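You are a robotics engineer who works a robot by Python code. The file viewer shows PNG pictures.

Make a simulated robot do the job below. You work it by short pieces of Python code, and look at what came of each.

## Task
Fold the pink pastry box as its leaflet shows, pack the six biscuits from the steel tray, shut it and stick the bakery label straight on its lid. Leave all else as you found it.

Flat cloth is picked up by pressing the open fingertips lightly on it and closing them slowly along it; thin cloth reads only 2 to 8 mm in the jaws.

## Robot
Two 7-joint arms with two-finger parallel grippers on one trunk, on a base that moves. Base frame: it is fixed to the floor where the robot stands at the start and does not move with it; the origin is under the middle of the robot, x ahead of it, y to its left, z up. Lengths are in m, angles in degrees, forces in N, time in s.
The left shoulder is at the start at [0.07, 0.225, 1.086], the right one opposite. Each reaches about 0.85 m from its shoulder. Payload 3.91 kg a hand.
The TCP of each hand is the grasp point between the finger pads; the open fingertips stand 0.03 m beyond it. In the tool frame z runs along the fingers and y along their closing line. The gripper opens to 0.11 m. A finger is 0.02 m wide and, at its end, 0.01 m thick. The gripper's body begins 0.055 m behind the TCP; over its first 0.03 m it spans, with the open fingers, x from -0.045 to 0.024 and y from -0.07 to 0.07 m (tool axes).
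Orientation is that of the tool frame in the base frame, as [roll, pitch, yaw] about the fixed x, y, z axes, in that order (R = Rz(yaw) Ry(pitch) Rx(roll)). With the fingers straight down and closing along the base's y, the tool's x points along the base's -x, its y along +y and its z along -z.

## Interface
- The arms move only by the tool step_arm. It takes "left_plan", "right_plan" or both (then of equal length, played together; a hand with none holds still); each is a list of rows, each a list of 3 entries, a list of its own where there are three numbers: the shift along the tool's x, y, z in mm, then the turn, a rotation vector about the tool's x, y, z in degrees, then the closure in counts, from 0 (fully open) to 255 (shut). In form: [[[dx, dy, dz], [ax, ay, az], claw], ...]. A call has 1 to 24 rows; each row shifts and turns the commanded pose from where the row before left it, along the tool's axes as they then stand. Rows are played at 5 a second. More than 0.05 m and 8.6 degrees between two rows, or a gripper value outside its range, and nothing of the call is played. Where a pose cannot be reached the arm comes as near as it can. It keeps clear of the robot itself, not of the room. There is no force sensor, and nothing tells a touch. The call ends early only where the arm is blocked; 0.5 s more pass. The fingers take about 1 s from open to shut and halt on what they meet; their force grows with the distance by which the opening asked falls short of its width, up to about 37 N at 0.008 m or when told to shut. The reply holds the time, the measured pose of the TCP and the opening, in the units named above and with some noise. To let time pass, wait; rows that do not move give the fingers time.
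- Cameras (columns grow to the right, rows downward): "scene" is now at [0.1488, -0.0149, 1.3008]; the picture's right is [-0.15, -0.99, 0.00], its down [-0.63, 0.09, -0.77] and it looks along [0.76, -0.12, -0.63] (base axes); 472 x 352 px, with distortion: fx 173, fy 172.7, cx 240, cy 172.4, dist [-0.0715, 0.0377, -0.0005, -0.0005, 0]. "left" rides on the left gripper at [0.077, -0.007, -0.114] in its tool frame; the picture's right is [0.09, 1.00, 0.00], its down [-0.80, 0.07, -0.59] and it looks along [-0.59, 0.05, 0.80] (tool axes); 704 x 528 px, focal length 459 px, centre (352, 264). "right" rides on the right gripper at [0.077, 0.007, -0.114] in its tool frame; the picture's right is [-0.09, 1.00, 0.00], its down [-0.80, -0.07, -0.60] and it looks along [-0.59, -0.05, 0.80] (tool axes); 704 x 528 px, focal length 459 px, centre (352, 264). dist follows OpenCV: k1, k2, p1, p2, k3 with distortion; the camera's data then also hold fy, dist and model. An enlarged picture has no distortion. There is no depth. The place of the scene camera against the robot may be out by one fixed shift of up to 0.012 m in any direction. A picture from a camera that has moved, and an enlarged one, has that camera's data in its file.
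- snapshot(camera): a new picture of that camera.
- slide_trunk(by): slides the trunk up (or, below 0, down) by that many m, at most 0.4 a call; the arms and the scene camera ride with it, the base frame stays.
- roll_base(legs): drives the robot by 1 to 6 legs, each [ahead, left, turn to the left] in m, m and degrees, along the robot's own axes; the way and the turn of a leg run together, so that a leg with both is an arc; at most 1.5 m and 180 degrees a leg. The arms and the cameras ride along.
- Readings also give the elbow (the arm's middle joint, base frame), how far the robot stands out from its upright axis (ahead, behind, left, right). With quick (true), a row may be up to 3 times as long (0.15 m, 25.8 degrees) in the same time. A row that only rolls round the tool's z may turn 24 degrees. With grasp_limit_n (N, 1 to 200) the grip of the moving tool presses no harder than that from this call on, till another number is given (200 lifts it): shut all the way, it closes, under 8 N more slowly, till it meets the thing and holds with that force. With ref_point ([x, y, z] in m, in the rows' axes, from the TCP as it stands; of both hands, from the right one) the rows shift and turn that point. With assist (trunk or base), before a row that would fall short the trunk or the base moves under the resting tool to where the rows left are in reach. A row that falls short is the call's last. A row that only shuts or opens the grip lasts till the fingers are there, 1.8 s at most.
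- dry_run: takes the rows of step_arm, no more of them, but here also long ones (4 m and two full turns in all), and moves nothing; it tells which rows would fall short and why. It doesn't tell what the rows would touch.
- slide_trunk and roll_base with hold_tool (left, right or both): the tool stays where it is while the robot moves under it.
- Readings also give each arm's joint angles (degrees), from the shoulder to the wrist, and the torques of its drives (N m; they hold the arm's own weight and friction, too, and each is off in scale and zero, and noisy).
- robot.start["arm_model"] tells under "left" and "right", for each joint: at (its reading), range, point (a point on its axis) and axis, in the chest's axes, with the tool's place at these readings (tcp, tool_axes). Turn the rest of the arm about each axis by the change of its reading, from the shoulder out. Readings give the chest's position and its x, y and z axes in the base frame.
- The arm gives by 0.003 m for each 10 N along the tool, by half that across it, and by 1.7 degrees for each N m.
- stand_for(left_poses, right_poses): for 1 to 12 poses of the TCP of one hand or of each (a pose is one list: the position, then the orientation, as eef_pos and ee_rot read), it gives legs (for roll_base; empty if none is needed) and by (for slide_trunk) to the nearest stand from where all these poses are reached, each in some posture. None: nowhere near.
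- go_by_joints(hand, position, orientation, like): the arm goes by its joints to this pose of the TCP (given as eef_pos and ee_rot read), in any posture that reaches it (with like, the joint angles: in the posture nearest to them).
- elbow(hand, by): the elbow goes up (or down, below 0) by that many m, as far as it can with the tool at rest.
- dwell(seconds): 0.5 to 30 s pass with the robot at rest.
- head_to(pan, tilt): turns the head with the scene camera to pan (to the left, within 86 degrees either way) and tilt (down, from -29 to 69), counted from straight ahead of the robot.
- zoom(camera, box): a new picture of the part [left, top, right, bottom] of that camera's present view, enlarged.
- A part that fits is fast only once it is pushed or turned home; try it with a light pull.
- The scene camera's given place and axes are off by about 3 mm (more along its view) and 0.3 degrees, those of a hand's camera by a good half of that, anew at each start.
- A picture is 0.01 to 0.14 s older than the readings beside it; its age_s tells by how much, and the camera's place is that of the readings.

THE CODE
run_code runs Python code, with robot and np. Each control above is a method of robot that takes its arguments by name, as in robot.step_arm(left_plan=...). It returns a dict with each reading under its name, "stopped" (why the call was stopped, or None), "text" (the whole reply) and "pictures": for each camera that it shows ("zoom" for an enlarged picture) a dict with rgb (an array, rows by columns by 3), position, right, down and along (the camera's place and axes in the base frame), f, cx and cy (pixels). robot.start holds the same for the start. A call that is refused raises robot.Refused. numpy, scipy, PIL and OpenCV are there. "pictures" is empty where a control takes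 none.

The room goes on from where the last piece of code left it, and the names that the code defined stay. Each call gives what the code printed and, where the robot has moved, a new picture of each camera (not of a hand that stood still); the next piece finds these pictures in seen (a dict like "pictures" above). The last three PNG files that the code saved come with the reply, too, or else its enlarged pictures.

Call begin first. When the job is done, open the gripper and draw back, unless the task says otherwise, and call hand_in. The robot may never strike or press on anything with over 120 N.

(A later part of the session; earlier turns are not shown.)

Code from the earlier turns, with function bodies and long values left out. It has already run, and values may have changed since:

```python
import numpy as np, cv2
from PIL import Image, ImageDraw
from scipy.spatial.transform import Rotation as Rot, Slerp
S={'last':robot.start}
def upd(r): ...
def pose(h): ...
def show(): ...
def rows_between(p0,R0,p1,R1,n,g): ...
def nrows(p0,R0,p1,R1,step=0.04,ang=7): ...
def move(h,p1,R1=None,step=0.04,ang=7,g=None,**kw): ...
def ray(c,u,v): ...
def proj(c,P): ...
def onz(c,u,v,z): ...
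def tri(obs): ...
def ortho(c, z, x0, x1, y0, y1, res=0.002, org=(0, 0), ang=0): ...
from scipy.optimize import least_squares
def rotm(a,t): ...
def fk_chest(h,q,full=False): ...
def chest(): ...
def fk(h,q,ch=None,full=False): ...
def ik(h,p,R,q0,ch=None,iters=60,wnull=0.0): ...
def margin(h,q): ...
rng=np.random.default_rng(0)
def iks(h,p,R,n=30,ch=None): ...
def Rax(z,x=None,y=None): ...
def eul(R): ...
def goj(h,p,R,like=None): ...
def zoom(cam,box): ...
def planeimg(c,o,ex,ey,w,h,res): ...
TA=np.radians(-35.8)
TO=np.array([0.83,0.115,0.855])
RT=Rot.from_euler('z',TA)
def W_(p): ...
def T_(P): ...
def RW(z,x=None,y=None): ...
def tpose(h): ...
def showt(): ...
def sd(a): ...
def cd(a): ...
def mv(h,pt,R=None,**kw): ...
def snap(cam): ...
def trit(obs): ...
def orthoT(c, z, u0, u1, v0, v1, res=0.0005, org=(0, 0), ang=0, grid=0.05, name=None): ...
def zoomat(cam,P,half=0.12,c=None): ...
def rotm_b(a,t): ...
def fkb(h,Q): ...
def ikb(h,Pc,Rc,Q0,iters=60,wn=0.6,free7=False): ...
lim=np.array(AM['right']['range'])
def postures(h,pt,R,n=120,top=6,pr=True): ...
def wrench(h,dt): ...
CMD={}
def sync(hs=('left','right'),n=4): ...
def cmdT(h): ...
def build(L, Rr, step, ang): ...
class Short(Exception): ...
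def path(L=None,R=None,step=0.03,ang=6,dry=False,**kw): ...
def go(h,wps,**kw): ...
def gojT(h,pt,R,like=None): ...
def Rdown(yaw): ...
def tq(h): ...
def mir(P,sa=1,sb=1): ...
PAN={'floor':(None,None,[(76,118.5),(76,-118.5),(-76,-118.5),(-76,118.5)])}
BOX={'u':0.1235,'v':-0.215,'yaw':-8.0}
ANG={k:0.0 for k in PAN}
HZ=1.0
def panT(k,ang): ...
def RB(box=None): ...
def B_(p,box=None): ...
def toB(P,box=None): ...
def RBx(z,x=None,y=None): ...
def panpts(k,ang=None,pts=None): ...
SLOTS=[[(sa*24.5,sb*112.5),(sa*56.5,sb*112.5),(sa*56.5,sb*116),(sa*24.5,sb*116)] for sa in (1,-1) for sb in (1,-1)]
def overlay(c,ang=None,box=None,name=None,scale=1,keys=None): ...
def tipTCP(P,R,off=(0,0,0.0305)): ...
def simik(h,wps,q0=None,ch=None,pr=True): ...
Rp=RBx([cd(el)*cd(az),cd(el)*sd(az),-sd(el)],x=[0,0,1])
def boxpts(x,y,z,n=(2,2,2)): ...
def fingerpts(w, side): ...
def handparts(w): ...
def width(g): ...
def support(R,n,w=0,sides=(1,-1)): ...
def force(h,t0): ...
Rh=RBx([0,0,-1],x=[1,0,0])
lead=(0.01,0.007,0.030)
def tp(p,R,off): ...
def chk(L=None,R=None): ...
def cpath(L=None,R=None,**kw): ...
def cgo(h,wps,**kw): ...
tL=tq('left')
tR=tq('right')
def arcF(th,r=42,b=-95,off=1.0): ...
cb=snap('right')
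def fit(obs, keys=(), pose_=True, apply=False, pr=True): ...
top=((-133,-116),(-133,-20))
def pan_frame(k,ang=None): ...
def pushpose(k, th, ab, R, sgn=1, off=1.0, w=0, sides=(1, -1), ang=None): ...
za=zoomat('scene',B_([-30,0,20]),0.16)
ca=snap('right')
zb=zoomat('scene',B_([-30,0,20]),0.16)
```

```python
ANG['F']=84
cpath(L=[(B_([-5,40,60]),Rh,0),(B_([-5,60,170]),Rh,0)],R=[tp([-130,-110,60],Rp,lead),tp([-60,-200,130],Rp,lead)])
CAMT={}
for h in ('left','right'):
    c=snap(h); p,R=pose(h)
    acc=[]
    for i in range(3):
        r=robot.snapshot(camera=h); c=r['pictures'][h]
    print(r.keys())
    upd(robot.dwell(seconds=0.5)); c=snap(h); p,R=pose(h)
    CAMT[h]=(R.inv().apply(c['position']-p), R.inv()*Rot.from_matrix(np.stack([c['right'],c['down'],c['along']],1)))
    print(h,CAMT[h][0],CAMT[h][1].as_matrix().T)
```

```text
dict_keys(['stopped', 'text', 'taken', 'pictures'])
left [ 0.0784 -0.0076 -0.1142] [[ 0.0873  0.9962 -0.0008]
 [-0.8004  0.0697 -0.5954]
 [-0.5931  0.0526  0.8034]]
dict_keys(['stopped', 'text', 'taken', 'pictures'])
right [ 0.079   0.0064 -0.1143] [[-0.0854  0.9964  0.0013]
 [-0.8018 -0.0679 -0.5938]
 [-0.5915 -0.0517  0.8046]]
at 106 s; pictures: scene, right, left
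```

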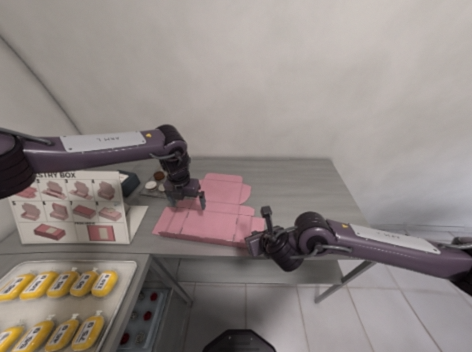

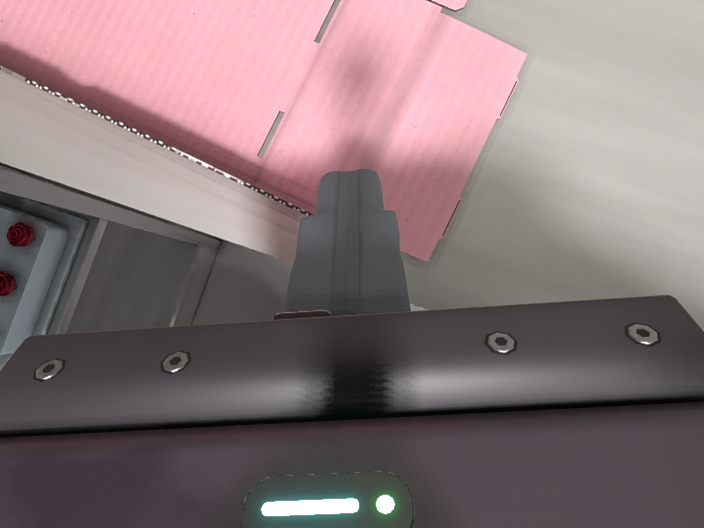

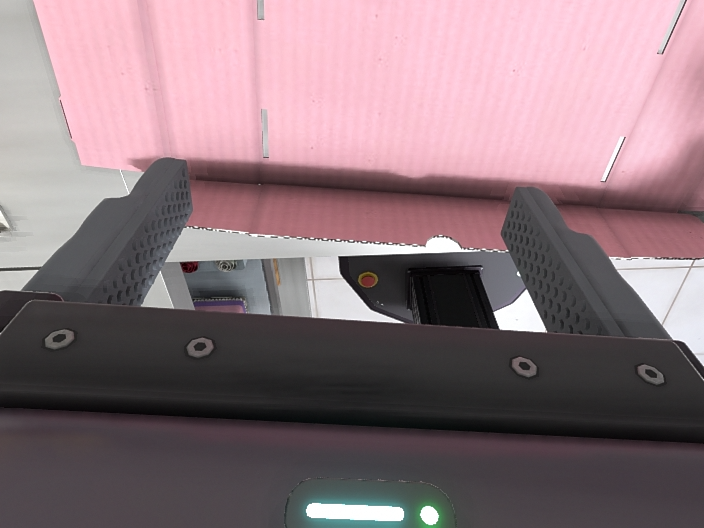

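```python
CAMT={'left':(np.array([0.077,-0.007,-0.114]),CAMT['left'][1]),'right':(np.array([0.077,0.007,-0.114]),CAMT['right'][1])}
def lookpose(h,Pw,dist,R,px=(352,95)):
    t,Rc=CAMT[h]; d=np.array([(px[0]-352)/459,(px[1]-264)/459,1]); d/=np.linalg.norm(d)
    dw=(R*Rc).apply(d); return (np.array(Pw)-dw*dist-R.apply(t),R,None)
def Rtilt(yaw,tilt,side=0):
    # tool x heads toward yaw (box frame); fingers lean by tilt toward that heading
    return RB()*Rot.from_euler('z',yaw,degrees=True)*Rot.from_euler('x',side,degrees=True)*Rax([sd(tilt),0,-cd(tilt)],x=[1,0,0])
def reach(h,wps): return 'every row is in reach' in go(h,wps,dry=True)['text']
CAL={'left':[],'right':[]}
cgo('left',[(W_([0.10,-0.05,0.30]),Rh,0)])
cgo('right',[(B_([-20,-190,170]),Rtilt(20,20),0)])
for yaw,tilt,dist,tgt in ((0,20,0.28,(60,-110)),(45,40,0.27,(60,-110)),(80,25,0.26,(80,-110)),(120,10,0.28,(90,-110)),(60,5,0.25,(70,-130)),(-40,10,0.27,(70,-130)),(-80,0,0.27,(70,-150)),(0,35,0.25,(90,-120))):
    w=lookpose('right',B_([*tgt,0]),dist,Rtilt(yaw,tilt))
    zt=T_(w[0])[2]
    if zt<0.11 or not reach('right',[w]): print('skip',yaw,tilt,zt); continue
    go('right',[w]); upd(robot.dwell(seconds=0.7)); CAL['right'].append(snap('right'))
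cgo('right',[(W_([0.08,-0.58,0.22]),Rtilt(0,10),0)])
Image.fromarray(np.vstack([np.hstack([cv2.resize(c['rgb'],(352,264)) for c in (CAL['right']*8)[i*4:i*4+4]]) for i in range(2)])).save('m.png')
```

```text
skip 0 35 0.09896788771855547
at 135 s; pictures: scene, right, left, m.png
```

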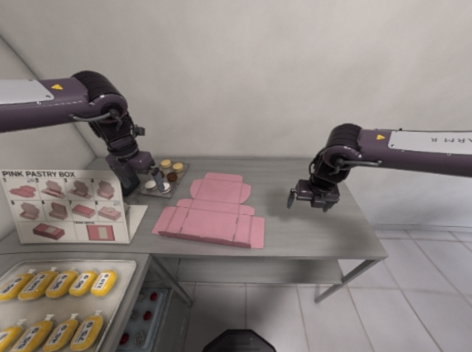

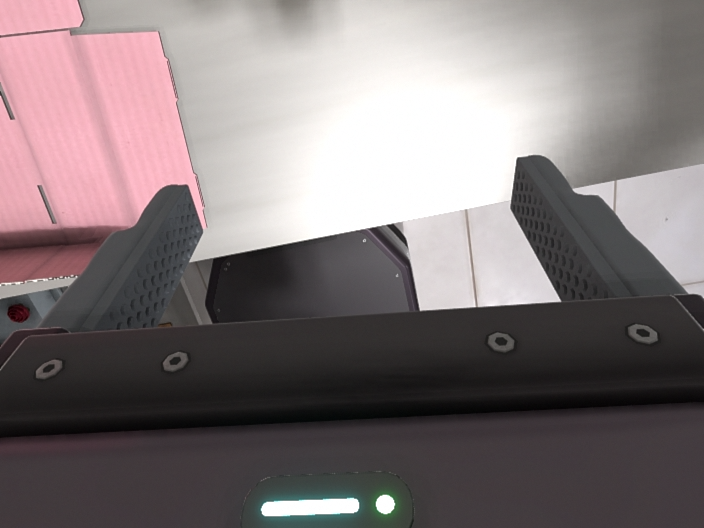

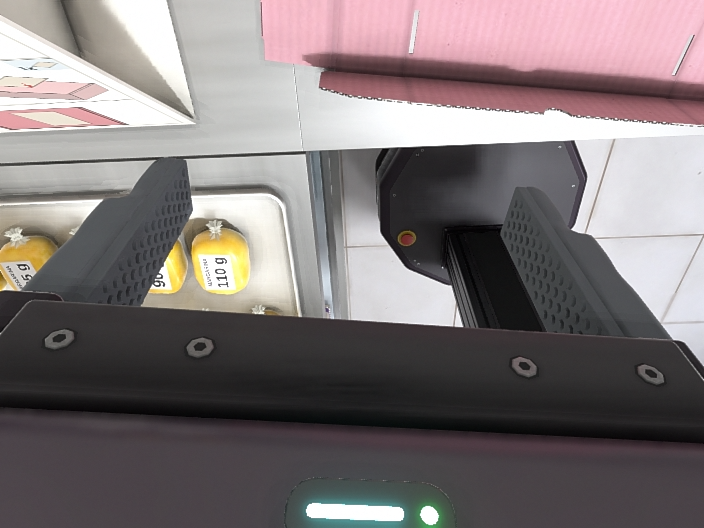

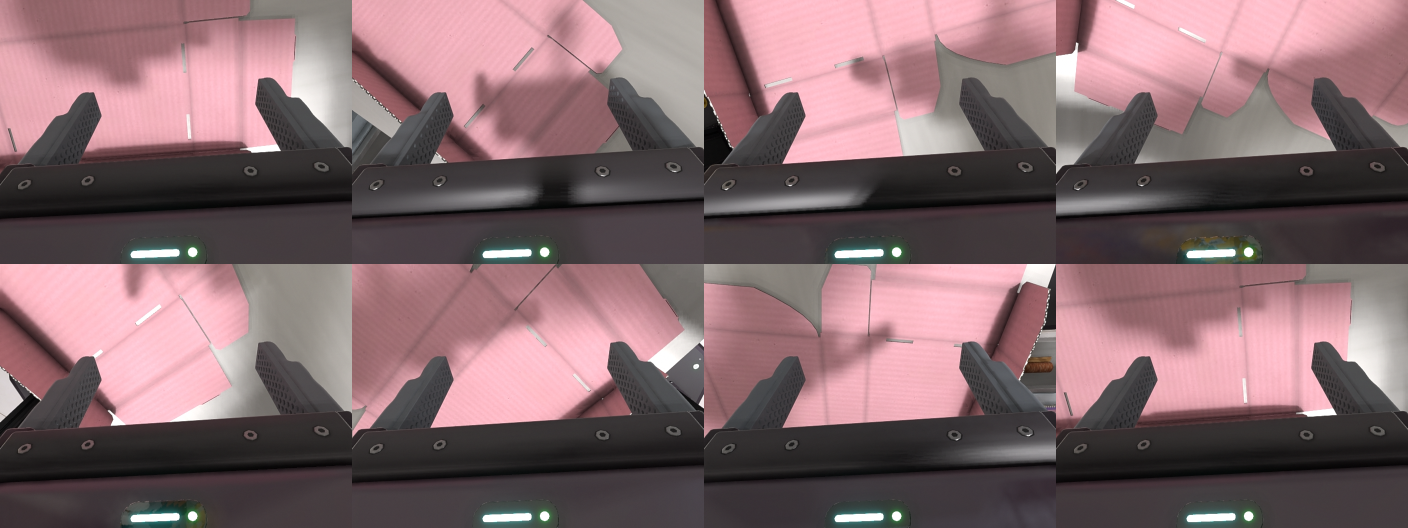

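```python
cgo('right',[(W_([0.08,-0.70,0.25]),Rtilt(0,10),0)])
cgo('left',[(B_([20,0,200]),Rtilt(0,20),0)])
for yaw,tilt,dist,tgt in ((0,20,0.28,(60,-90)),(-45,40,0.29,(60,-110)),(-80,25,0.27,(80,-110)),(-120,10,0.28,(90,-110)),(-60,10,0.26,(70,-110)),(30,10,0.27,(70,-90)),(70,0,0.27,(70,-50)),(0,20,0.30,(70,0))):
    w=lookpose('left',B_([*tgt,0]),dist,Rtilt(yaw,tilt))
    zt=T_(w[0])[2]
    if zt<0.11 or not reach('left',[w]): print('skip',yaw,tilt,zt); continue
    go('left',[w]); upd(robot.dwell(seconds=0.7)); CAL['left'].append(snap('left'))
def red(rgb):
    f=rgb.astype(np.float32); return (f[...,0]-f[...,1])/(f[...,0]+20)
def patch(c,ab,z=2.0,half=12,res=0.25,box=None,img=None):
    g=np.arange(-half,half+1e-6,res); A,Bb=np.meshgrid(g,g,indexing='ij')
    P=B_(np.stack([ab[0]+A,ab[1]+Bb,np.full_like(A,z)],-1).reshape(-1,3),box)
    uv=proj(c,P).reshape(A.shape+(2,)).astype(np.float32)
    H,Wd=c['rgb'].shape[:2]
    if uv.min()<1 or uv[...,0].max()>Wd-2 or uv[...,1].max()>H-2: return None
    return cv2.remap(red(c['rgb']) if img is None else img,uv[...,0],uv[...,1],cv2.INTER_LINEAR)
FEAT=[(sa*a,sb*114.25) for sa in (1,-1) for sb in (1,-1) for a in (24.5,56.5)]+[(71,s*236.7) for s in (1,-1)]+[(116.5,s*188) for s in (1,-1)]+[(78,s*183) for s in (1,-1)]+[(134,s*120) for s in (1,-1)]
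def synth(ab,half=7,res=0.25):
    n=int(round(2*half/res))+1; k=4; im=np.zeros((n*k,n*k),np.uint8)
    def tr(P): P=np.array(P,float); return np.round((((P-ab+half)/res+0.5)*k-0.5)[:,::-1]*16).astype(np.int32)
    for kk in PAN: cv2.fillPoly(im,[tr(PAN[kk][2])],255,cv2.LINE_8,4)
    for s in SLOTS: cv2.fillPoly(im,[tr(s)],0,cv2.LINE_8,4)
    return cv2.GaussianBlur(cv2.resize(im,(n,n),interpolation=cv2.INTER_AREA).astype(np.float32),(0,0),2)
def findfeat(c,ab,half=15,thr=0.9,box=None):
    p=patch(c,ab,half=half,box=box)
    if p is None: return None
    m=cv2.matchTemplate(p,synth(np.array(ab)),cv2.TM_CCOEFF_NORMED); _,mx,_,loc=cv2.minMaxLoc(m)
    if mx<thr or min(loc)==0 or max(loc)==m.shape[0]-1: return None
    d=(np.array(loc[::-1])-(m.shape[0]-1)/2)*0.25
    return proj(c,B_([ab[0]+d[0],ab[1]+d[1],2.0],box))[0],d,mx
OBS=[]
for h in CAL:
    for i,c in enumerate(CAL[h]):
        ds=[]
        for j,ab in enumerate(FEAT):
            f=findfeat(c,ab)
            if f: OBS.append((h,i,j,f[0])); ds.append(f[1])
        print(h,i,len(ds),np.mean(ds,0).round(1) if ds else None,np.std(ds,0).round(1) if ds else None)
```

```text
left 0 3 [ 1.2 -0.9] [0.5 0.3]
left 1 4 [ 2.1 -0.3] [0.3 0.4]
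left 2 5 [ 1.2 -1. ] [0.3 0.3]
left 3 3 [ 2.2 -2.8] [0.3 0.6]
left 4 1 [ 2. -1.] [0. 0.]
left 5 6 [ 1.1 -0.6] [0.2 0.3]
left 6 5 [ 2.4 -0.6] [0.3 0.3]
left 7 6 [ 1.6 -1.2] [1.  0.4]
right 0 6 [ 2.8 -1.7] [0.3 0.3]
right 1 6 [ 2.  -0.2] [0.5 0.2]
right 2 7 [ 2.2 -0.9] [0.3 0.4]
right 3 6 [ 2.9 -1.2] [0.4 0.3]
right 4 6 [ 3.7 -0.7] [0.3 0.3]
right 5 4 [ 2.3 -1.8] [0.4 0.4]
right 6 4 [ 1.8 -2.5] [0.4 0.4]
at 167 s; pictures: scene, right, left
```

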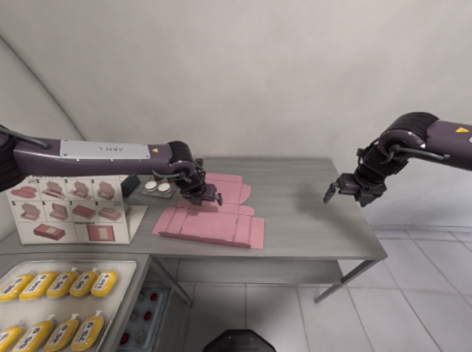

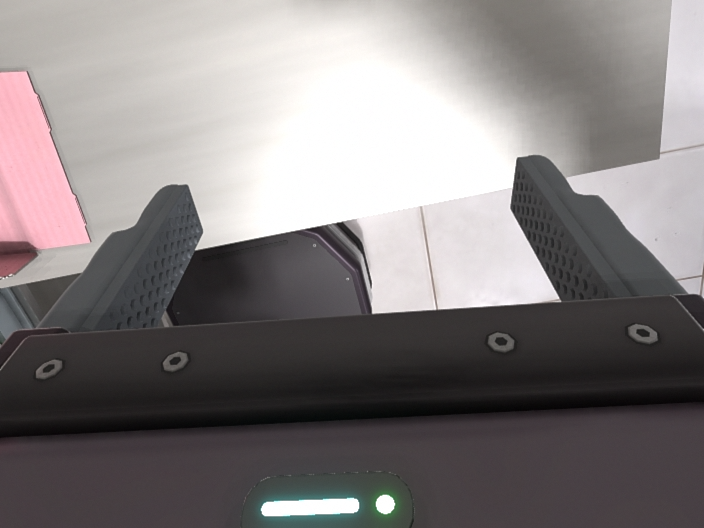

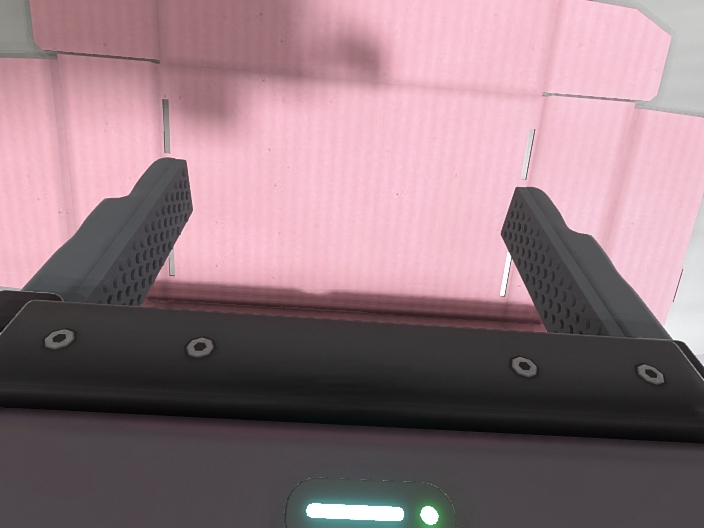

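```python
def corr(c,x):
    M=np.stack([c['right'],c['down'],c['along']],1); d=dict(c)
    M2=M@Rot.from_rotvec(np.radians(x[3:6])).as_matrix()
    d['position']=c['position']+M@(np.array(x[:3])/1000); d['right'],d['down'],d['along']=M2.T
    return d
def res(x):
    box=dict(u=BOX['u']+x[0]/1000,v=BOX['v']+x[1]/1000,yaw=BOX['yaw']+x[2]); out=[]
    for h,i,j,uv in OBS:
        c=corr(CAL[h][i],x[3:9] if h=='left' else x[9:15]); f=np.array(FEAT[j])+x[15+2*j:17+2*j]
        out+=list((proj(c,B_([*f,2.0],box))[0]-uv)/1.0)
    out+=list(x[3:6]/1.0)+list(x[6:9]/0.12)+list(x[9:12]/1.0)+list(x[12:15]/0.12)+list(x[15:]/0.5)
    return np.array(out)
s=least_squares(res,np.zeros(15+2*len(FEAT))); x=s.x
print(x[:3],x[3:9],x[9:15],np.std(s.fun[:2*len(OBS)])); print(x[15:].reshape(-1,2).round(1).tolist())
COR={'left':x[3:9].copy(),'right':x[9:15].copy()}
BOX.update(u=BOX['u']+x[0]/1000,v=BOX['v']+x[1]/1000,yaw=BOX['yaw']+x[2]); print(BOX)
def snap(cam):
    c=robot.snapshot(camera=cam)['pictures'][cam]; return corr(c,COR[cam]) if cam in COR else c
def zoom(cam,box):
    c=robot.zoom(camera=cam,box=[int(round(b)) for b in box])['pictures']['zoom']; return corr(c,COR[cam]) if cam in COR else c
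def locate(cs,feats=None,half=15,apply=True,thr=0.88):
    obs=[]
    for c in cs:
        for ab in (feats or FEAT):
            f=findfeat(c,ab,half,thr)
            if f: obs.append((c,'floor',ab,f[0]))
    print('features',len(obs))
    if len(obs)>=2: return fit(obs,apply=apply)
HZ=1.0
zb=zoomat('scene',B_([0,0,20]),0.2); overlay(zb,name='ov3.png',scale=2);
```

```text
[ 1.2297 -1.6404  0.2053] [ 0.3666 -0.4759 -0.4702 -0.0953 -0.0188 -0.0043] [-0.0337  1.0115 -0.3756  0.048  -0.0797  0.0917] 0.9735312504152582
[[-0.0, -0.0], [-0.2, 0.0], [0.3, 0.3], [-0.2, 0.3], [-0.0, 0.0], [0.1, -0.3], [-0.5, 0.3], [-0.1, 0.3], [0.0, -0.0], [0.3, -0.0], [-0.0, 0.0], [0.0, -0.3], [-0.1, 0.2], [0.2, -0.1], [-0.0, 0.0], [0.3, -0.8]]
{'u': np.float64(0.12722973423438266), 'v': np.float64(-0.21764043219081813), 'yaw': np.float64(-7.794650917603888)}
at 167 s; pictures: ov3.png
```

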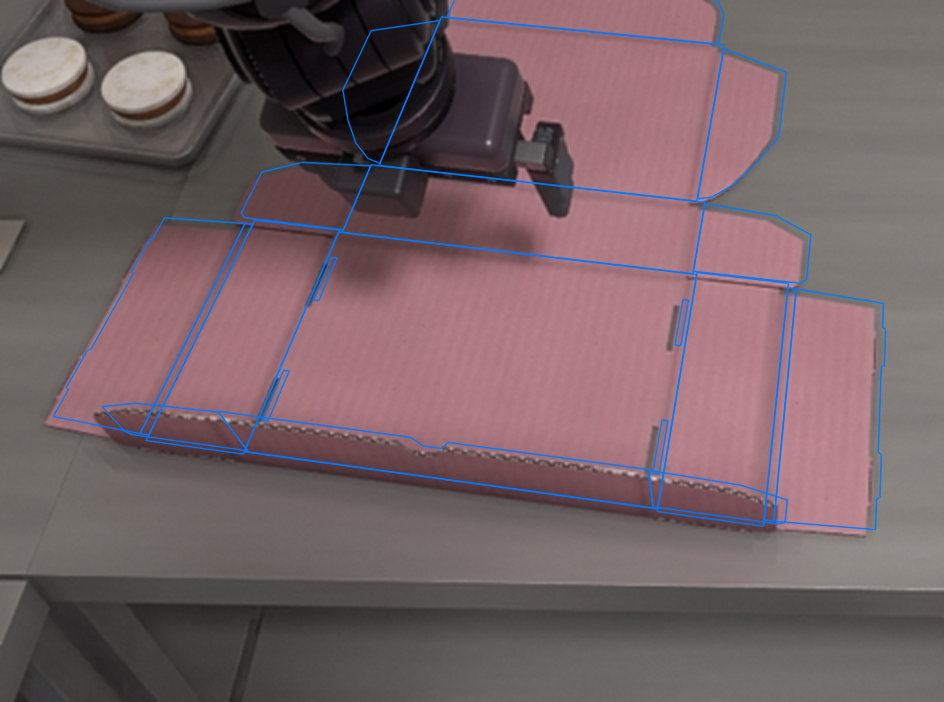

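```python
zs=[zb,zoomat('scene',B_([60,-130,0]),0.1),zoomat('scene',B_([20,130,0]),0.1)]
so=[]
for c in zs:
    for ab in FEAT:
        f=findfeat(c,ab,half=17,thr=0.8)
        if f: so.append((c,ab,f[0]))
def res(x): return np.r_[np.concatenate([(proj(corr(c,x),B_([*ab,2.0]))[0]-uv)*700/c['f'] for c,ab,uv in so]),x[:3]/12,x[3:]/0.4]
s=least_squares(res,np.zeros(6),loss='soft_l1'); print(len(so),s.x,np.std(s.fun)); COR['scene']=s.x
def grippose(k,th,ab,xdir,ang=None,zdir=None,g=None):
    # TCP at flat point ab of panel k; fingers along zdir (flat coords), tool x along xdir (flat coords)
    A=dict(ang or ANG); A[k]=th; Rm,t=panT(k,A); P=Rm@np.array([ab[0],ab[1],HZ])+t
    return (B_(P),RBx(Rm@np.array([*zdir,0.]),x=Rm@np.array([*xdir,0.])),g)
def G(w): return int(round(255*(1-w/0.11)))
gw=lambda th,r=52,g=None: grippose('F',th,(-76-r,30),(0,1),zdir=(1,0),g=g)
simik('left',[gw(84,120),gw(84),gw(135)])
cgo('left',[gw(84,125,G(0.035))]); cgo('left',[gw(84,52)],step=0.015); showt()
zb=zoomat('scene',B_([0,0,20]),0.2); overlay(zb,name='ov3.png',scale=2);
```

```text
26 [ 6.238  -5.3127  1.8482 -0.0857 -0.0471  0.1772] 0.7031172425287662
left [ 0.044 -0.176  0.12 ] [  92.   43. -109.  105.  -69.   -8.   54.] err 0.0000 mg 15 elb [-0.12  0.07  0.47]
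left [ 0.051 -0.177  0.053] [  78.   41. -102.   96.  -66.  -16.   46.] err 0.0000 mg 18 elb [-0.12  0.06  0.41]
left [ 0.092 -0.183  0.038] [  86.   -2. -147.   44.  -78.   59.   27.] err 0.0669 mg 0 elb [-0.05 -0.14  0.43]
left T [ 0.049  -0.1783  0.054 ] x [0.14 0.99 0.  ] y [ 0.99 -0.14  0.1 ] z [ 0.1  -0.01 -0.99] w 0.0354 q [88.2, 38.0, -116.8, 99.0, -58.9, -10.5, 51.6]
right T [ 0.0783 -0.6967  0.2474] x [ 0.97 -0.14  0.18] y [-0.14 -0.99 -0.  ] z [ 0.18 -0.02 -0.98] w 0.1098 q [128.5, 61.8, -131.3, 104.8, -72.3, 7.3, -42.5]
t 172.2 chestT [-0.4152 -0.3484  0.4677] hdg -35.7
at 172 s; pictures: scene, left, ov3.png
```

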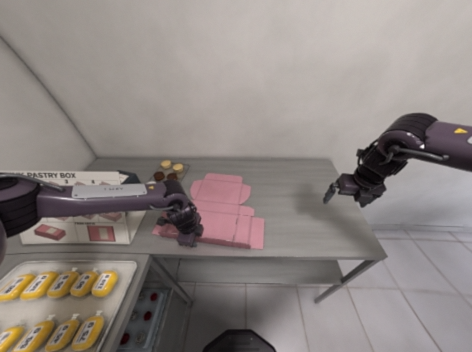

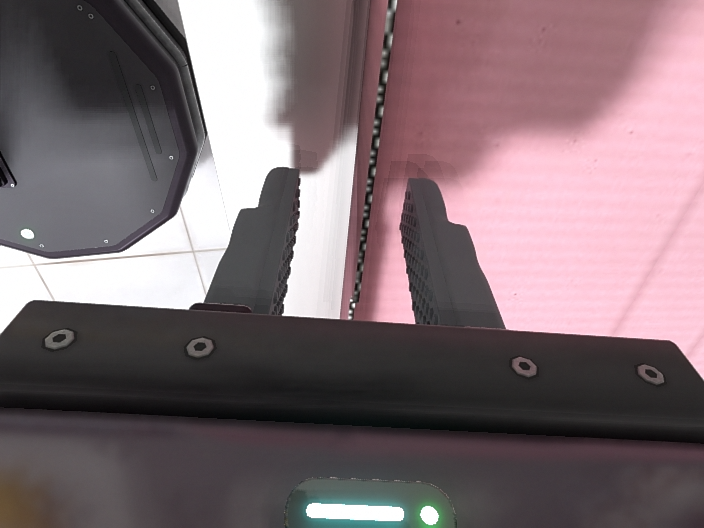

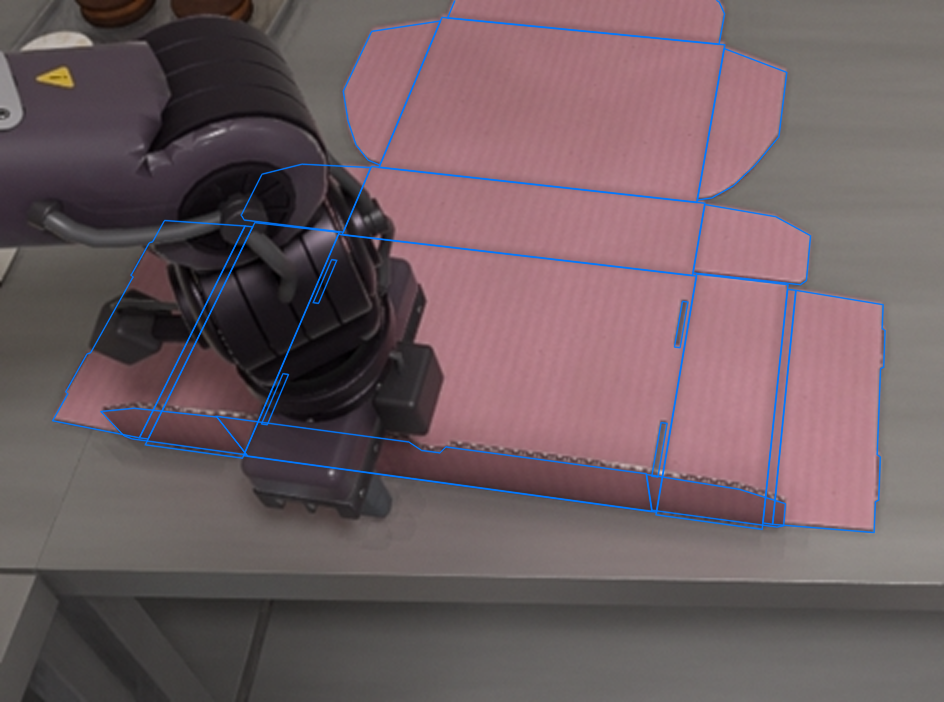

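```python
def carry(h,boxes,dz=0,step=0.012,ang=3,dry=False):
    p,R=CMD[h]; pb=toB(p); Rb=RB().inv()*R; wps=[]; cur=dict(BOX)
    for bx in boxes:
        n=max(1,int(np.ceil(abs(bx['yaw']-cur['yaw'])/15)))
        for i in range(1,n+1):
            bb={k:cur[k]+(bx[k]-cur[k])*i/n for k in cur}; wps.append((B_(pb+[0,0,dz],bb),RB(bb)*Rb,None))
        cur=bx
    if dry: return go(h,wps,dry=True)['text']
    cgo(h,wps,step=step,ang=ang); BOX.update(cur)
tg=[dict(u=0.13,v=-0.40,yaw=-8),dict(u=0.11,v=-0.42,yaw=-90)]
print(carry('left',tg,dry=True))
r=go('left',[(None,None,255)],grasp_limit_n=20); print(r['left_gripper_width'])
carry('left',tg,dz=0.5); showt()
zb=zoomat('scene',B_([60,0,20]),0.26); overlay(zb,name='ov3.png',scale=2);
```

```text
every row is in reach
0.0016
left T [ 0.1401 -0.3382  0.0542] x [ 1.    0.   -0.01] y [ 0.   -0.99  0.11] z [-0.01 -0.11 -0.99] w 0.0014 q [92.0, 0.5, -129.3, 61.5, -48.9, 21.8, -21.4]
right T [ 0.0784 -0.6969  0.2474] x [ 0.97 -0.14  0.18] y [-0.14 -0.99  0.  ] z [ 0.18 -0.02 -0.98] w 0.1098 q [129.3, 61.6, -131.7, 105.0, -72.4, 7.7, -42.3]
t 184.6 chestT [-0.4143 -0.3517  0.4651] hdg -35.7
at 185 s; pictures: scene, left, ov3.png
```

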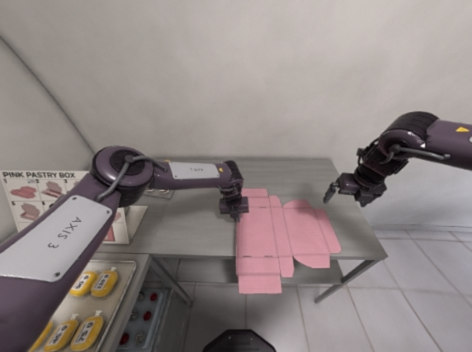

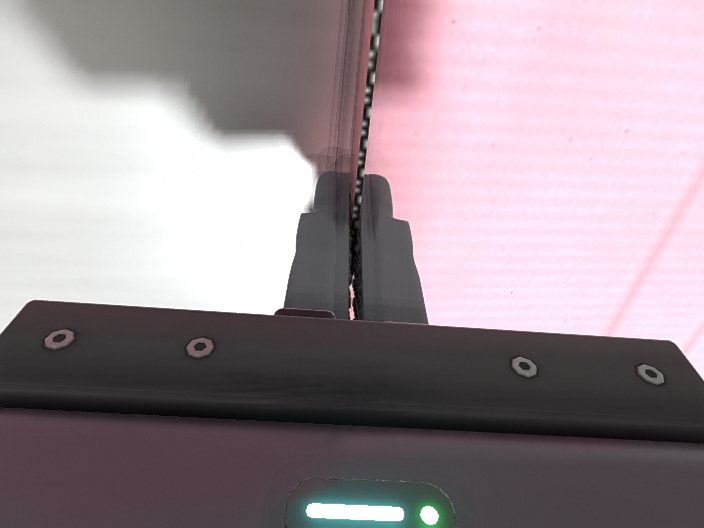

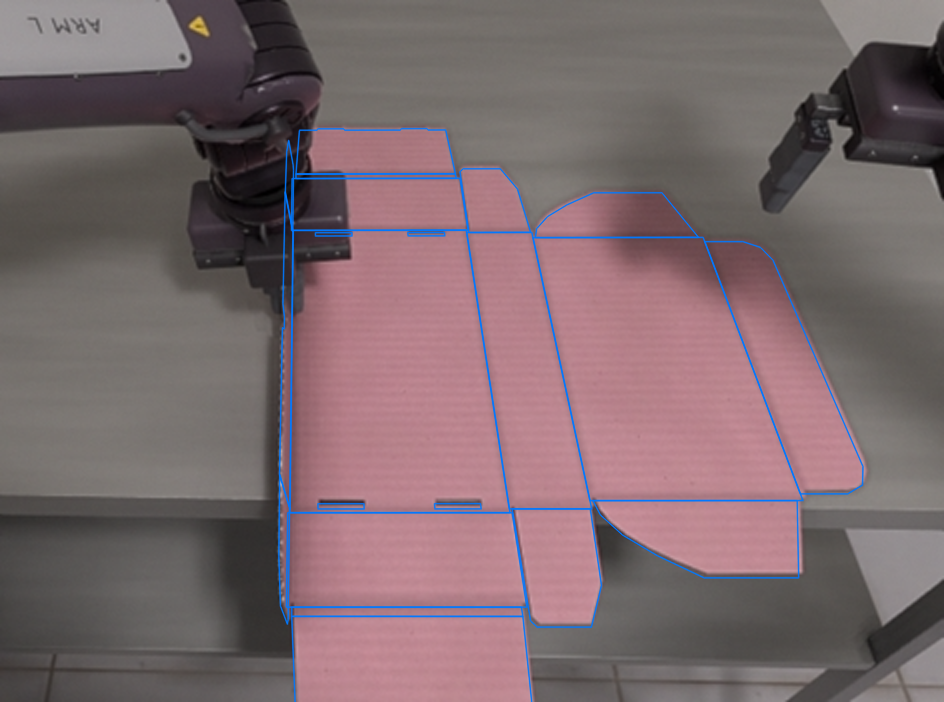

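```python
def densebox(x,y,z,s=0.005):
    g=[np.linspace(a,b,max(2,int(np.ceil((b-a)/s))+1)) for a,b in (x,y,z)]
    P=np.stack(np.meshgrid(*g,indexing='ij'),-1).reshape(-1,3)
    m=np.zeros(len(P),bool)
    for i,(a,b) in enumerate((x,y,z)): m|=np.isclose(P[:,i],a)|np.isclose(P[:,i],b)
    return P[m]
_th=np.radians(np.arange(0,360,8))
HP={'body':np.vstack([densebox((-0.024,0.026),(-0.06,0.06),(-0.08,-0.055)),densebox((-0.032,0.032),(-0.06,0.06),(-0.115,-0.075)),densebox((-0.046,-0.024),(-0.022,0.022),(-0.10,-0.055))]),
    'cam':np.vstack([densebox((0.062,0.105),(-0.025,0.025),(-0.15,-0.102)),densebox((0.04,0.075),(-0.012,0.012),(-0.15,-0.12))]),
    'wrist':np.array([[0.052*np.cos(t),0.052*np.sin(t),z] for t in _th for z in np.arange(-0.25,-0.115,0.007)])}
def hparts(w):
    d=dict(HP)
    for n,s in (('f+',1),('f-',-1)):
        P=np.vstack([fingerpts(0,1)[:9],densebox((-0.01,0.01),(0,0.010),(0.002,0.024),0.003),densebox((-0.01,0.01),(0,0.014),(-0.055,0.002),0.003),densebox((-0.012,0.012),(0,0.017),(-0.07,-0.05),0.004)])
        P[:,1]=(P[:,1]+w/2)*s; d[n]=P
    return d
def polydist(Q,poly):
    poly=np.array(poly,float); d=np.full(len(Q),1e9); ins=np.zeros(len(Q),bool)
    for i in range(len(poly)):
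        a,b=poly[i],poly[(i+1)%len(poly)]; e=b-a; t=np.clip((Q-a)@e/(e@e),0,1)
        d=np.minimum(d,np.linalg.norm(Q-a-t[:,None]*e,axis=1))
        if a[1]!=b[1]: ins^=((a[1]>Q[:,1])!=(b[1]>Q[:,1]))&(Q[:,0]<a[0]+(Q[:,1]-a[1])*e[0]/e[1])
    return np.where(ins,0,d)
def clear(wp,w=0,ang=None,thr=8,other=None):
    p,R=wp[:2]; out={}
    for n,P in hparts(w).items():
        Pw=R.apply(P)+p; Pb=toB(Pw); Pt=T_(Pw)*1000
        dt=np.hypot(np.maximum(-Pt[:,0],0),np.maximum(Pt[:,2],0)+np.maximum(-35-Pt[:,2],0)).min()
        if dt<thr: out[n+':table']=round(dt,1)
        for k in PAN:
            Rm,t=panT(k,ang or ANG); L=(Pb-t)@Rm; near=np.abs(L[:,2]-HZ)<thr+1
            if near.any():
                d=np.hypot(polydist(L[near,:2],PAN[k][2]),L[near,2]-HZ).min()-0.75
                if d<thr: out[n+':'+k]=round(d,1)
    if other is not None:
        from scipy.spatial import cKDTree
        A=np.vstack([R.apply(P)+p for P in hparts(w).values()]); Bq=np.vstack([other[0][1].apply(P)+other[0][0] for P in hparts(other[1]).values()])
        out['hands']=round(cKDTree(A).query(Bq)[0].min()*1000)
    return {k:float(v) for k,v in out.items()}
def Rdir(az,el,x=(0,0,1)):
    # fingers head toward az (box frame, 0=+a, 90=+b), dipping by el
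    return RBx([cd(el)*cd(az),cd(el)*sd(az),-sd(el)],x=x)
def presspose(ab,R,w,z=1.5,depth=0):
    s=support(R,np.array([0,0,-1.]),w); return (B_([ab[0],ab[1],z-depth])-R.apply(s),R,G(w))
def stance(L,Rr,cands,n=40,pr=True):
    out=[]
    for (u,v,z,hd) in cands:
        c=W_([u,v,z]); C=(RT*Rot.from_euler('z',hd,degrees=True)).as_matrix(); sc=[]; qs=[]
        for h,wps in (('left',L),('right',Rr)):
            if not wps: continue
            Q=rng.uniform(lim[:,0],lim[:,1],(n,7)); mm=np.full(n,99.); Q0=None
            for i,w in enumerate(wps):
                Q,e,mg,pts=ikb(h,C.T@(w[0]-c),C.T@w[1].as_matrix(),Q,iters=50 if i==0 else 22)
                ez=pts[:,3,2]+z
                mm=np.minimum(mm,np.where(e<1.5e-3,mg,-1-e*100))
                if i==0: Q0=Q.copy()
            j=np.argmax(mm); sc.append(round(float(mm[j]),0)); qs.append(Q0[j].round(0))
        out.append((min(sc),(u,v,z,hd),sc,qs))
        if pr: print((u,v,z,hd),sc,*qs)
    return out
Rhold=Rdir(0,60,x=(0,0,-1)); hold=presspose((-25,-30),Rhold,0.11)
for K in (0,90,133): print('hold',K,clear(hold,0.11,{**ANG,'K':K}))
st1=[(K,pushpose('K',K,(76+r,b),Rdir(90+az,el))) for K,r,b,az,el in ((15,135,-100,5,12),(30,130,-95,15,12),(45,120,-90,25,12),(60,110,-90,35,12),(75,100,-90,45,15),(90,100,-90,50,15))]
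st2=[(K,pushpose('K',K,(76+r,b),Rdir(90+az,el))) for K,r,b,az,el in ((50,48,-85,55,22),(70,48,-85,55,22),(90,48,-85,55,25),(110,48,-85,55,30),(133,48,-85,55,35))]
for K,w in st1+st2: print(K,T_(w[0]),clear(w,0,{**ANG,'K':K},other=(hold,0.11)))
pre=[(tipTCP(B_([211,-125,-25]),Rdir(90,12)),Rdir(90,12),255)]
stance([hold],pre+[w for K,w in st1+st2],[(u,v,z,0) for u in (-0.42,-0.50) for v in (-0.40,-0.48) for z in (0.36,0.46)]);
```

```text
hold 0 {'f+:table': 1.5, 'f+:floor': -0.3, 'f-:table': 1.5, 'f-:floor': -0.3}
hold 90 {'f+:table': 1.5, 'f+:floor': -0.3, 'f-:table': 1.5, 'f-:floor': -0.3}
hold 133 {'body:lid': -0.6, 'body:tuck': 2.7, 'wrist:lid': -0.2, 'wrist:tuck': -0.2, 'f+:table': 1.5, 'f+:floor': -0.3, 'f-:table': 1.5, 'f-:floor': -0.3}
15 [-0.0136 -0.6388  0.03  ] {'f+:lid': 0.9, 'f+:dR': -0.7, 'f-:lid': -0.6, 'f-:dR': -0.7, 'hands': 196.0}
30 [-0.0062 -0.6251  0.0601] {'body:dR': 0.1, 'f+:lid': 4.1, 'f+:dR': 0.7, 'f-:lid': -0.6, 'f-:dR': -0.7, 'hands': 199.0}
45 [ 0.002  -0.601   0.0801] {'body:dR': -0.5, 'f+:lid': 5.6, 'f-:lid': 0.1, 'f-:dR': 0.8, 'hands': 178.0}
60 [-0.0004 -0.5759  0.092 ] {'f+:lid': 5.4, 'f-:lid': 0.3, 'f-:dR': 6.3, 'hands': 156.0}
75 [ 0.004  -0.5501  0.0952] {'f+:lid': 4.8, 'f-:lid': 0.3, 'hands': 128.0}
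90 [ 0.0065 -0.5256  0.0988] {'f+:lid': 4.3, 'f-:lid': 0.3, 'hands': 103.0}
50 [ 0.014  -0.5573  0.0387] {'body:dR': 1.5, 'cam:lid': 1.4, 'cam:tuck': 6.7, 'cam:dR': -0.6, 'f+:K': 3.3, 'f+:lid': 5.8, 'f-:K': 0.3, 'f-:lid': 3.3, 'hands': 118.0}
70 [ 0.014  -0.543   0.0474] {'f+:K': 3.7, 'f-:K': 0.3, 'f-:lid': 5.7, 'hands': 107.0}
90 [ 0.0141 -0.5266  0.0522] {'f+:K': 3.7, 'f-:K': 0.3, 'f-:lid': 7.0, 'hands': 93.0}
110 [ 0.0127 -0.5095  0.0527] {'f+:K': 3.1, 'f-:K': 0.1, 'f-:lid': 7.3, 'hands': 77.0}
133 [ 0.0196 -0.483   0.062 ] {'f+:K': 2.3, 'f+:lid': 5.0, 'f-:K': 0.2, 'f-:lid': 2.4, 'hands': 57.0}
(-0.42, -0.4, 0.36, 0) [30.0, 13.0] [ 81.  32. -96.  90. -54.   9.  58.] [ -15.   56.  -62.  117.   66.  -10. -149.]
(-0.42, -0.4, 0.46, 0) [32.0, 27.0] [ 66.  28. -91.  77. -52.   3.  45.] [ -19.   40.  -53.   95.   57.    3. -144.]
(-0.42, -0.48, 0.36, 0) [27.0, 10.0] [ 80.  43. -95.  93. -57.  12.  50.] [ -10.   41.  -68.  115.   69.  -11. -162.]
(-0.42, -0.48, 0.46, 0) [32.0, 18.0] [ 66.  38. -91.  81. -52.   7.  39.] [ -10.   32.  -67.   92.   66.   -3. -149.]
(-0.5, -0.4, 0.36, 0) [28.0, 24.0] [ 83.  21. -98.  66. -56.  19.  49.] [   3.   55.  -68.  110.   60.  -20. -142.]
(-0.5, -0.4, 0.46, 0) [29.0, 26.0] [ 70.  14. -93.  50. -55.  15.  36.] [   1.   42.  -67.   87.   58.   -9. -135.]
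(-0.5, -0.48, 0.36, 0) [27.0, 17.0] [ 84.  31. -99.  69. -57.  22.  43.] [   8.   42.  -75.  107.   67.  -23. -153.]
(-0.5, -0.48, 0.46, 0) [31.0, 24.0] [ 72.  25. -97.  56. -53.  20.  33.] [   2.   31.  -69.   85.   60.  -10. -144.]
at 185 s; pictures: none, as the robot has not moved
```

```python
go('left',[(None,None,G(0.035))])
p,R=CMD['left']; cgo('left',[(p-R.apply([0,0,0.07]),R,None),(p+[0,0,0.13],R,0)])
def stand(u,v,z=None,hd=0):
    r=S['last']; x,y,hh=r['robot x, y, heading']
    cT=T_(r['chest position'])
    if z is not None and abs(z-cT[2])>0.01: upd(robot.slide_trunk(by=float(z-cT[2])))
    d=Rot.from_euler('z',-hh,degrees=True).apply(W_([u,v,0])-np.array([x,y,TO[2]]))
    turn=np.degrees(TA)+hd-hh
    legs=[[float(d[0]),float(d[1]),0]] if np.hypot(d[0],d[1])>0.008 else []
    if abs(turn)>1.5: legs.append([0,0,float(turn)])
    if legs: upd(robot.roll_base(legs=legs))
    sync(n=3)
stand(-0.48,-0.42); showt()
c=snap('left'); c2=snap('right'); locate([c,c2]); ANG['F']=85
hold=presspose((-25,-30),Rhold,0.11)
hup=(hold[0]+[0,0,0.10],hold[1],0)
simik('left',[hup,hold]); print(go('left',[hup,hold],dry=True)['text'])
R0=Rdir(90,10); pre0=(tipTCP(B_([211,-190,130]),R0),R0,255)
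postures('right',T_(pre0[0]),R0);
```

```text
left T [ 0.0785 -0.4116  0.1846] x [ 1. -0. -0.] y [-0.   -0.99  0.11] z [-0.   -0.11 -0.99] w 0.1101 q [107.0, 6.0, -122.3, 72.3, -59.2, 27.2, -20.3]
right T [ 0.0145 -0.7737  0.2482] x [ 0.97 -0.14  0.18] y [-0.14 -0.99  0.  ] z [ 0.18 -0.03 -0.98] w 0.1098 q [129.4, 61.7, -131.7, 105.0, -72.4, 7.7, -42.3]
t 191.1 chestT [-0.4772 -0.4231  0.4654] hdg -35.8
features 5
{'u': 0.1082, 'v': -0.4222, 'yaw': -89.8587} {} res mm [-0.1  0.3 -0.4  0.3 -0.1  0.6 -0.8  0.7  0.9 -2.6 -0.  -0.   0. ]
left [ 0.078 -0.391  0.133] [ 81.  27. -94.  74. -58.  15.  48.] err 0.0000 mg 26 elb [-0.14 -0.08  0.42]
left [ 0.078 -0.391  0.033] [ 68.  22. -91.  61. -54.  11.  37.] err 0.0000 mg 30 elb [-0.15 -0.11  0.36]
every row is in reach
right [ -20.   55.  -59.  127.   68.   -9. -159.] mg 13 elbowT [-0.46 -0.88  0.29]
right [ 157.  126.  125.  127.   65.   -8. -159.] mg 13 elbowT [-0.47 -0.88  0.29]
right [-54. -14.   5. 130. -14.   3. 172.] mg 0 elbowT [-0.63 -0.57  0.28]
at 191 s; pictures: scene, right, left
```

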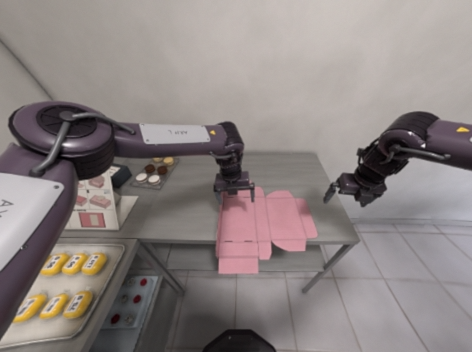

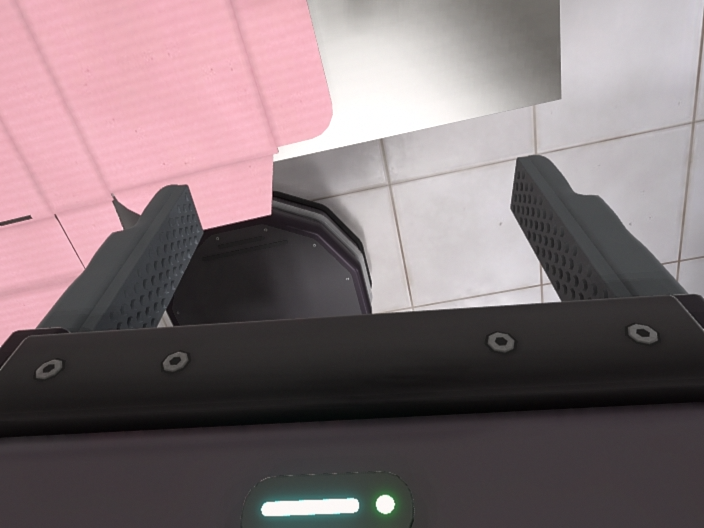

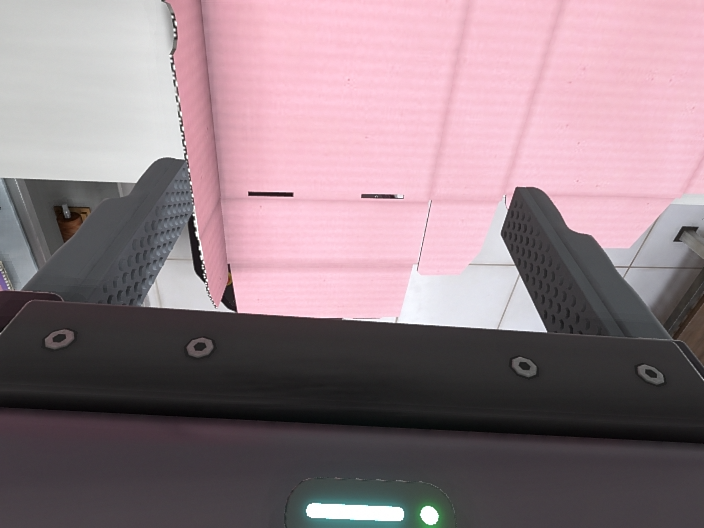

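```python
upd(robot.head_to(pan=-75,tilt=35)); c=snap('scene'); Image.fromarray(c['rgb']).resize((944,704)).save('r.png')
upd(robot.head_to(pan=0,tilt=42))
cgo('left',[hup]); cgo('left',[(hold[0]+[0,0,0.012],hold[1],0)],step=0.015); tL=tq('left')
print(clear(CMD['left'],0.11))
```

```text
{}
at 201 s; pictures: scene, left, r.png
```

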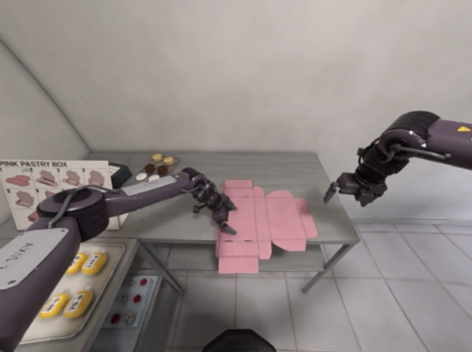

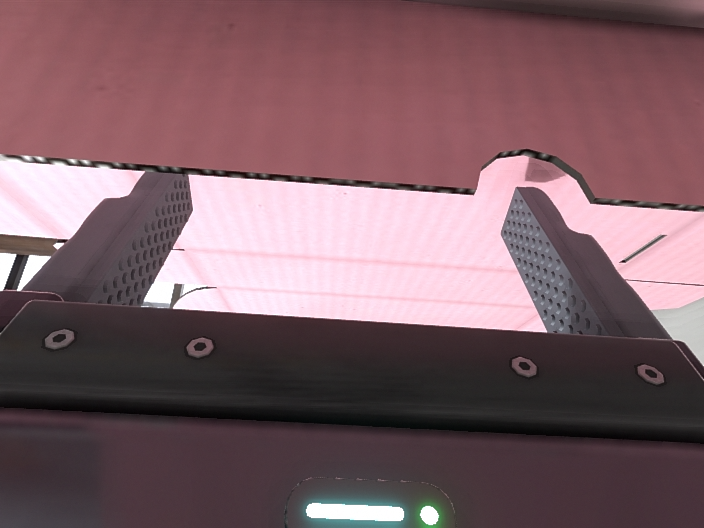

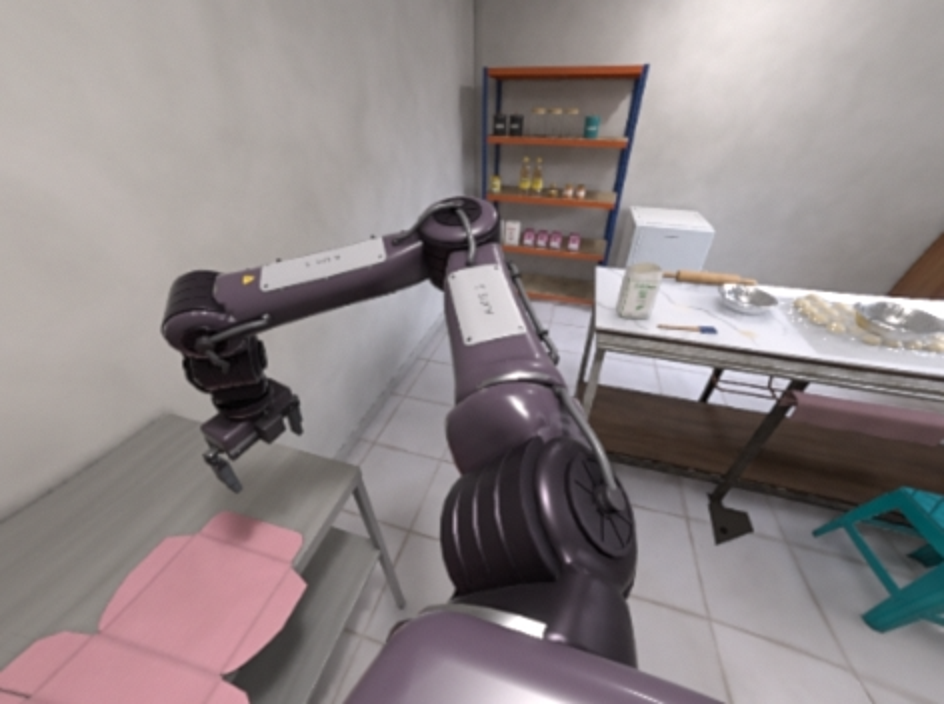

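```python
go('right',[(None,None,255)])
pre0=(tipTCP(B_([215,-190,110]),R0),R0,255)
pre1=(tipTCP(B_([211,-190,-22]),R0),R0,255)
t=go('right',[pre0,pre1],dry=True)['text']; print(t)
if 'every row' in t: go('right',[pre0])
else:
    q,e=ik('right',pre0[0],R0,[-20,55,-59,127,68,-9,-159],wnull=0.3); gojT('right',T_(pre0[0]),R0,q)
showt()
st1=[(K,pushpose('K',K,(76+r,b),Rdir(90+az,el))) for K,r,b,az,el in ((15,135,-103,0,10),(30,130,-100,5,10),(45,120,-98,15,10),(60,110,-95,30,12),(75,100,-92,42,15),(90,100,-90,50,15))]
st2=[(K,pushpose('K',K,(76+r,b),Rdir(90+az,el))) for K,r,b,az,el in ((50,48,-92,45,18),(70,48,-88,52,22),(90,48,-85,55,25),(110,48,-85,55,30),(133,48,-85,55,35))]
for K,w in st1+st2: print(K,T_(w[0]),clear(w,0,{**ANG,'K':K},thr=4))
print(go('right',[pre1]+[w for K,w in st1+st2],dry=True)['text'])
```

```text
every row is in reach
left T [ 0.0787 -0.3912  0.0448] x [ 0.    0.87 -0.5 ] y [ 1. -0.  0.] z [-0.   -0.5  -0.87] w 0.1101 q [74.8, 22.8, -101.2, 65.4, -47.9, 16.0, 44.6]
right T [-0.1092 -0.6372  0.1149] x [ 0.18 -0.    0.98] y [ 0. -1. -0.] z [ 0.98  0.   -0.18] w 0.0003 q [10.1, 58.1, -93.9, 121.2, 84.0, -15.7, -151.9]
t 206.3 chestT [-0.4786 -0.4215  0.4642] hdg -35.8
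15 [-0.0186 -0.6391  0.0291] {'f+:lid': 1.6, 'f+:dR': -0.7, 'f-:lid': -0.5, 'f-:dR': -0.7}
30 [-0.0147 -0.6237  0.0593] {'f+:lid': 4.0, 'f+:dR': -0.6, 'f-:lid': -0.7, 'f-:dR': -0.7}
45 [-0.0103 -0.6     0.0793] {'f-:lid': 0.2, 'f-:dR': -0.7}
60 [-0.0087 -0.5765  0.092 ] {'f-:lid': 0.3, 'f-:dR': 4.0}
75 [-0.0008 -0.5517  0.0952] {'f-:lid': 0.3}
90 [ 0.005  -0.528   0.0988] {'f-:lid': 0.2}
50 [ 0.0005 -0.5574  0.0366] {'cam:dR': -0.2, 'f-:K': 0.3, 'f-:lid': 3.5}
70 [ 0.008  -0.5448  0.0474] {'f-:K': 0.3}
90 [ 0.0126 -0.529   0.0522] {'f+:K': 3.7, 'f-:K': 0.3}
110 [ 0.0111 -0.5119  0.0527] {'f+:K': 3.1, 'f-:K': 0.1}
133 [ 0.018  -0.4854  0.062 ] {'f+:K': 2.3, 'f-:K': 0.2, 'f-:lid': 2.4}
every row is in reach
at 206 s; pictures: scene, right
```

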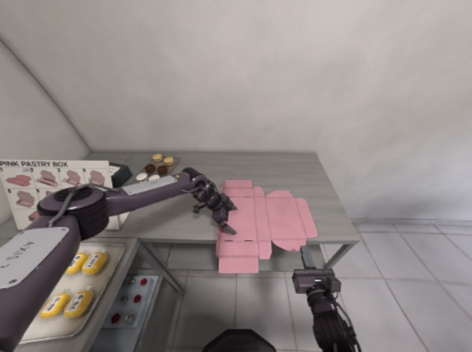

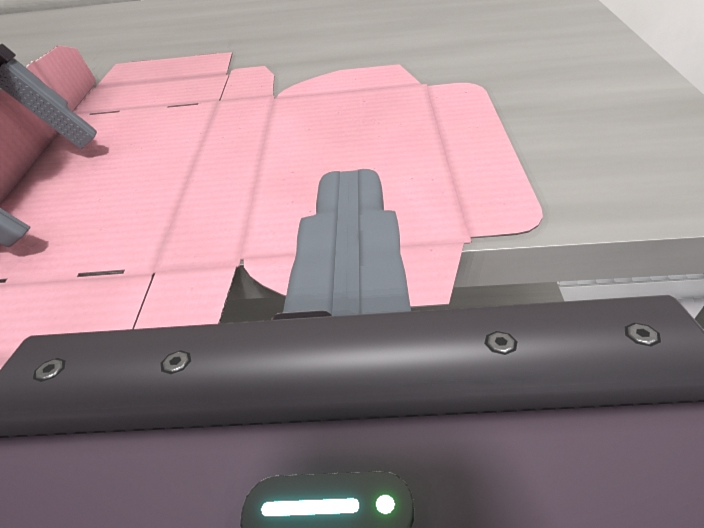

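```python
def press(h,wp,f=14,t0=None,step=0.002,maxd=0.016):
    # wp touches; go down till the torques show f newtons
    go(h,[(wp[0]+[0,0,0.006],wp[1],wp[2])],step=0.005); go(h,[(wp[0]+[0,0,0.003],wp[1],wp[2])]); t0=tq(h); d=0.002
    while d<=maxd:
        go(h,[(wp[0]-[0,0,d],wp[1],wp[2])],step=0.003); F=wrench(h,tq(h)-t0)
        if F[2]>f: break
        d+=step
    print('press',h,'depth',round(d,4),'F',F.round(1),'gap mm',((pose(h)[0]-wp[0])*1000).round(1)); return t0
tL=press('left',hold,13)
cgo('right',[pre1,(tipTCP(B_([211,-123,-22]),R0),R0,255)],step=0.02); tR=tq('right')
go('right',[(tipTCP(B_([208,-123,25]),R0),R0,255)],step=0.006); print(force('right',tR),force('left',tL))
ANG['K']=15
zb=zoomat('scene',B_([100,-30,20]),0.2); overlay(zb,name='ov3.png',scale=2);
```

```text
press left depth 0.006 F [-4.   3.5 14.1] gap mm [ 0.6 -1.9 -0.4]
[ 1.   1.  -2.6] [-2.   1.5 11. ]
at 214 s; pictures: scene, right, left, ov3.png
```

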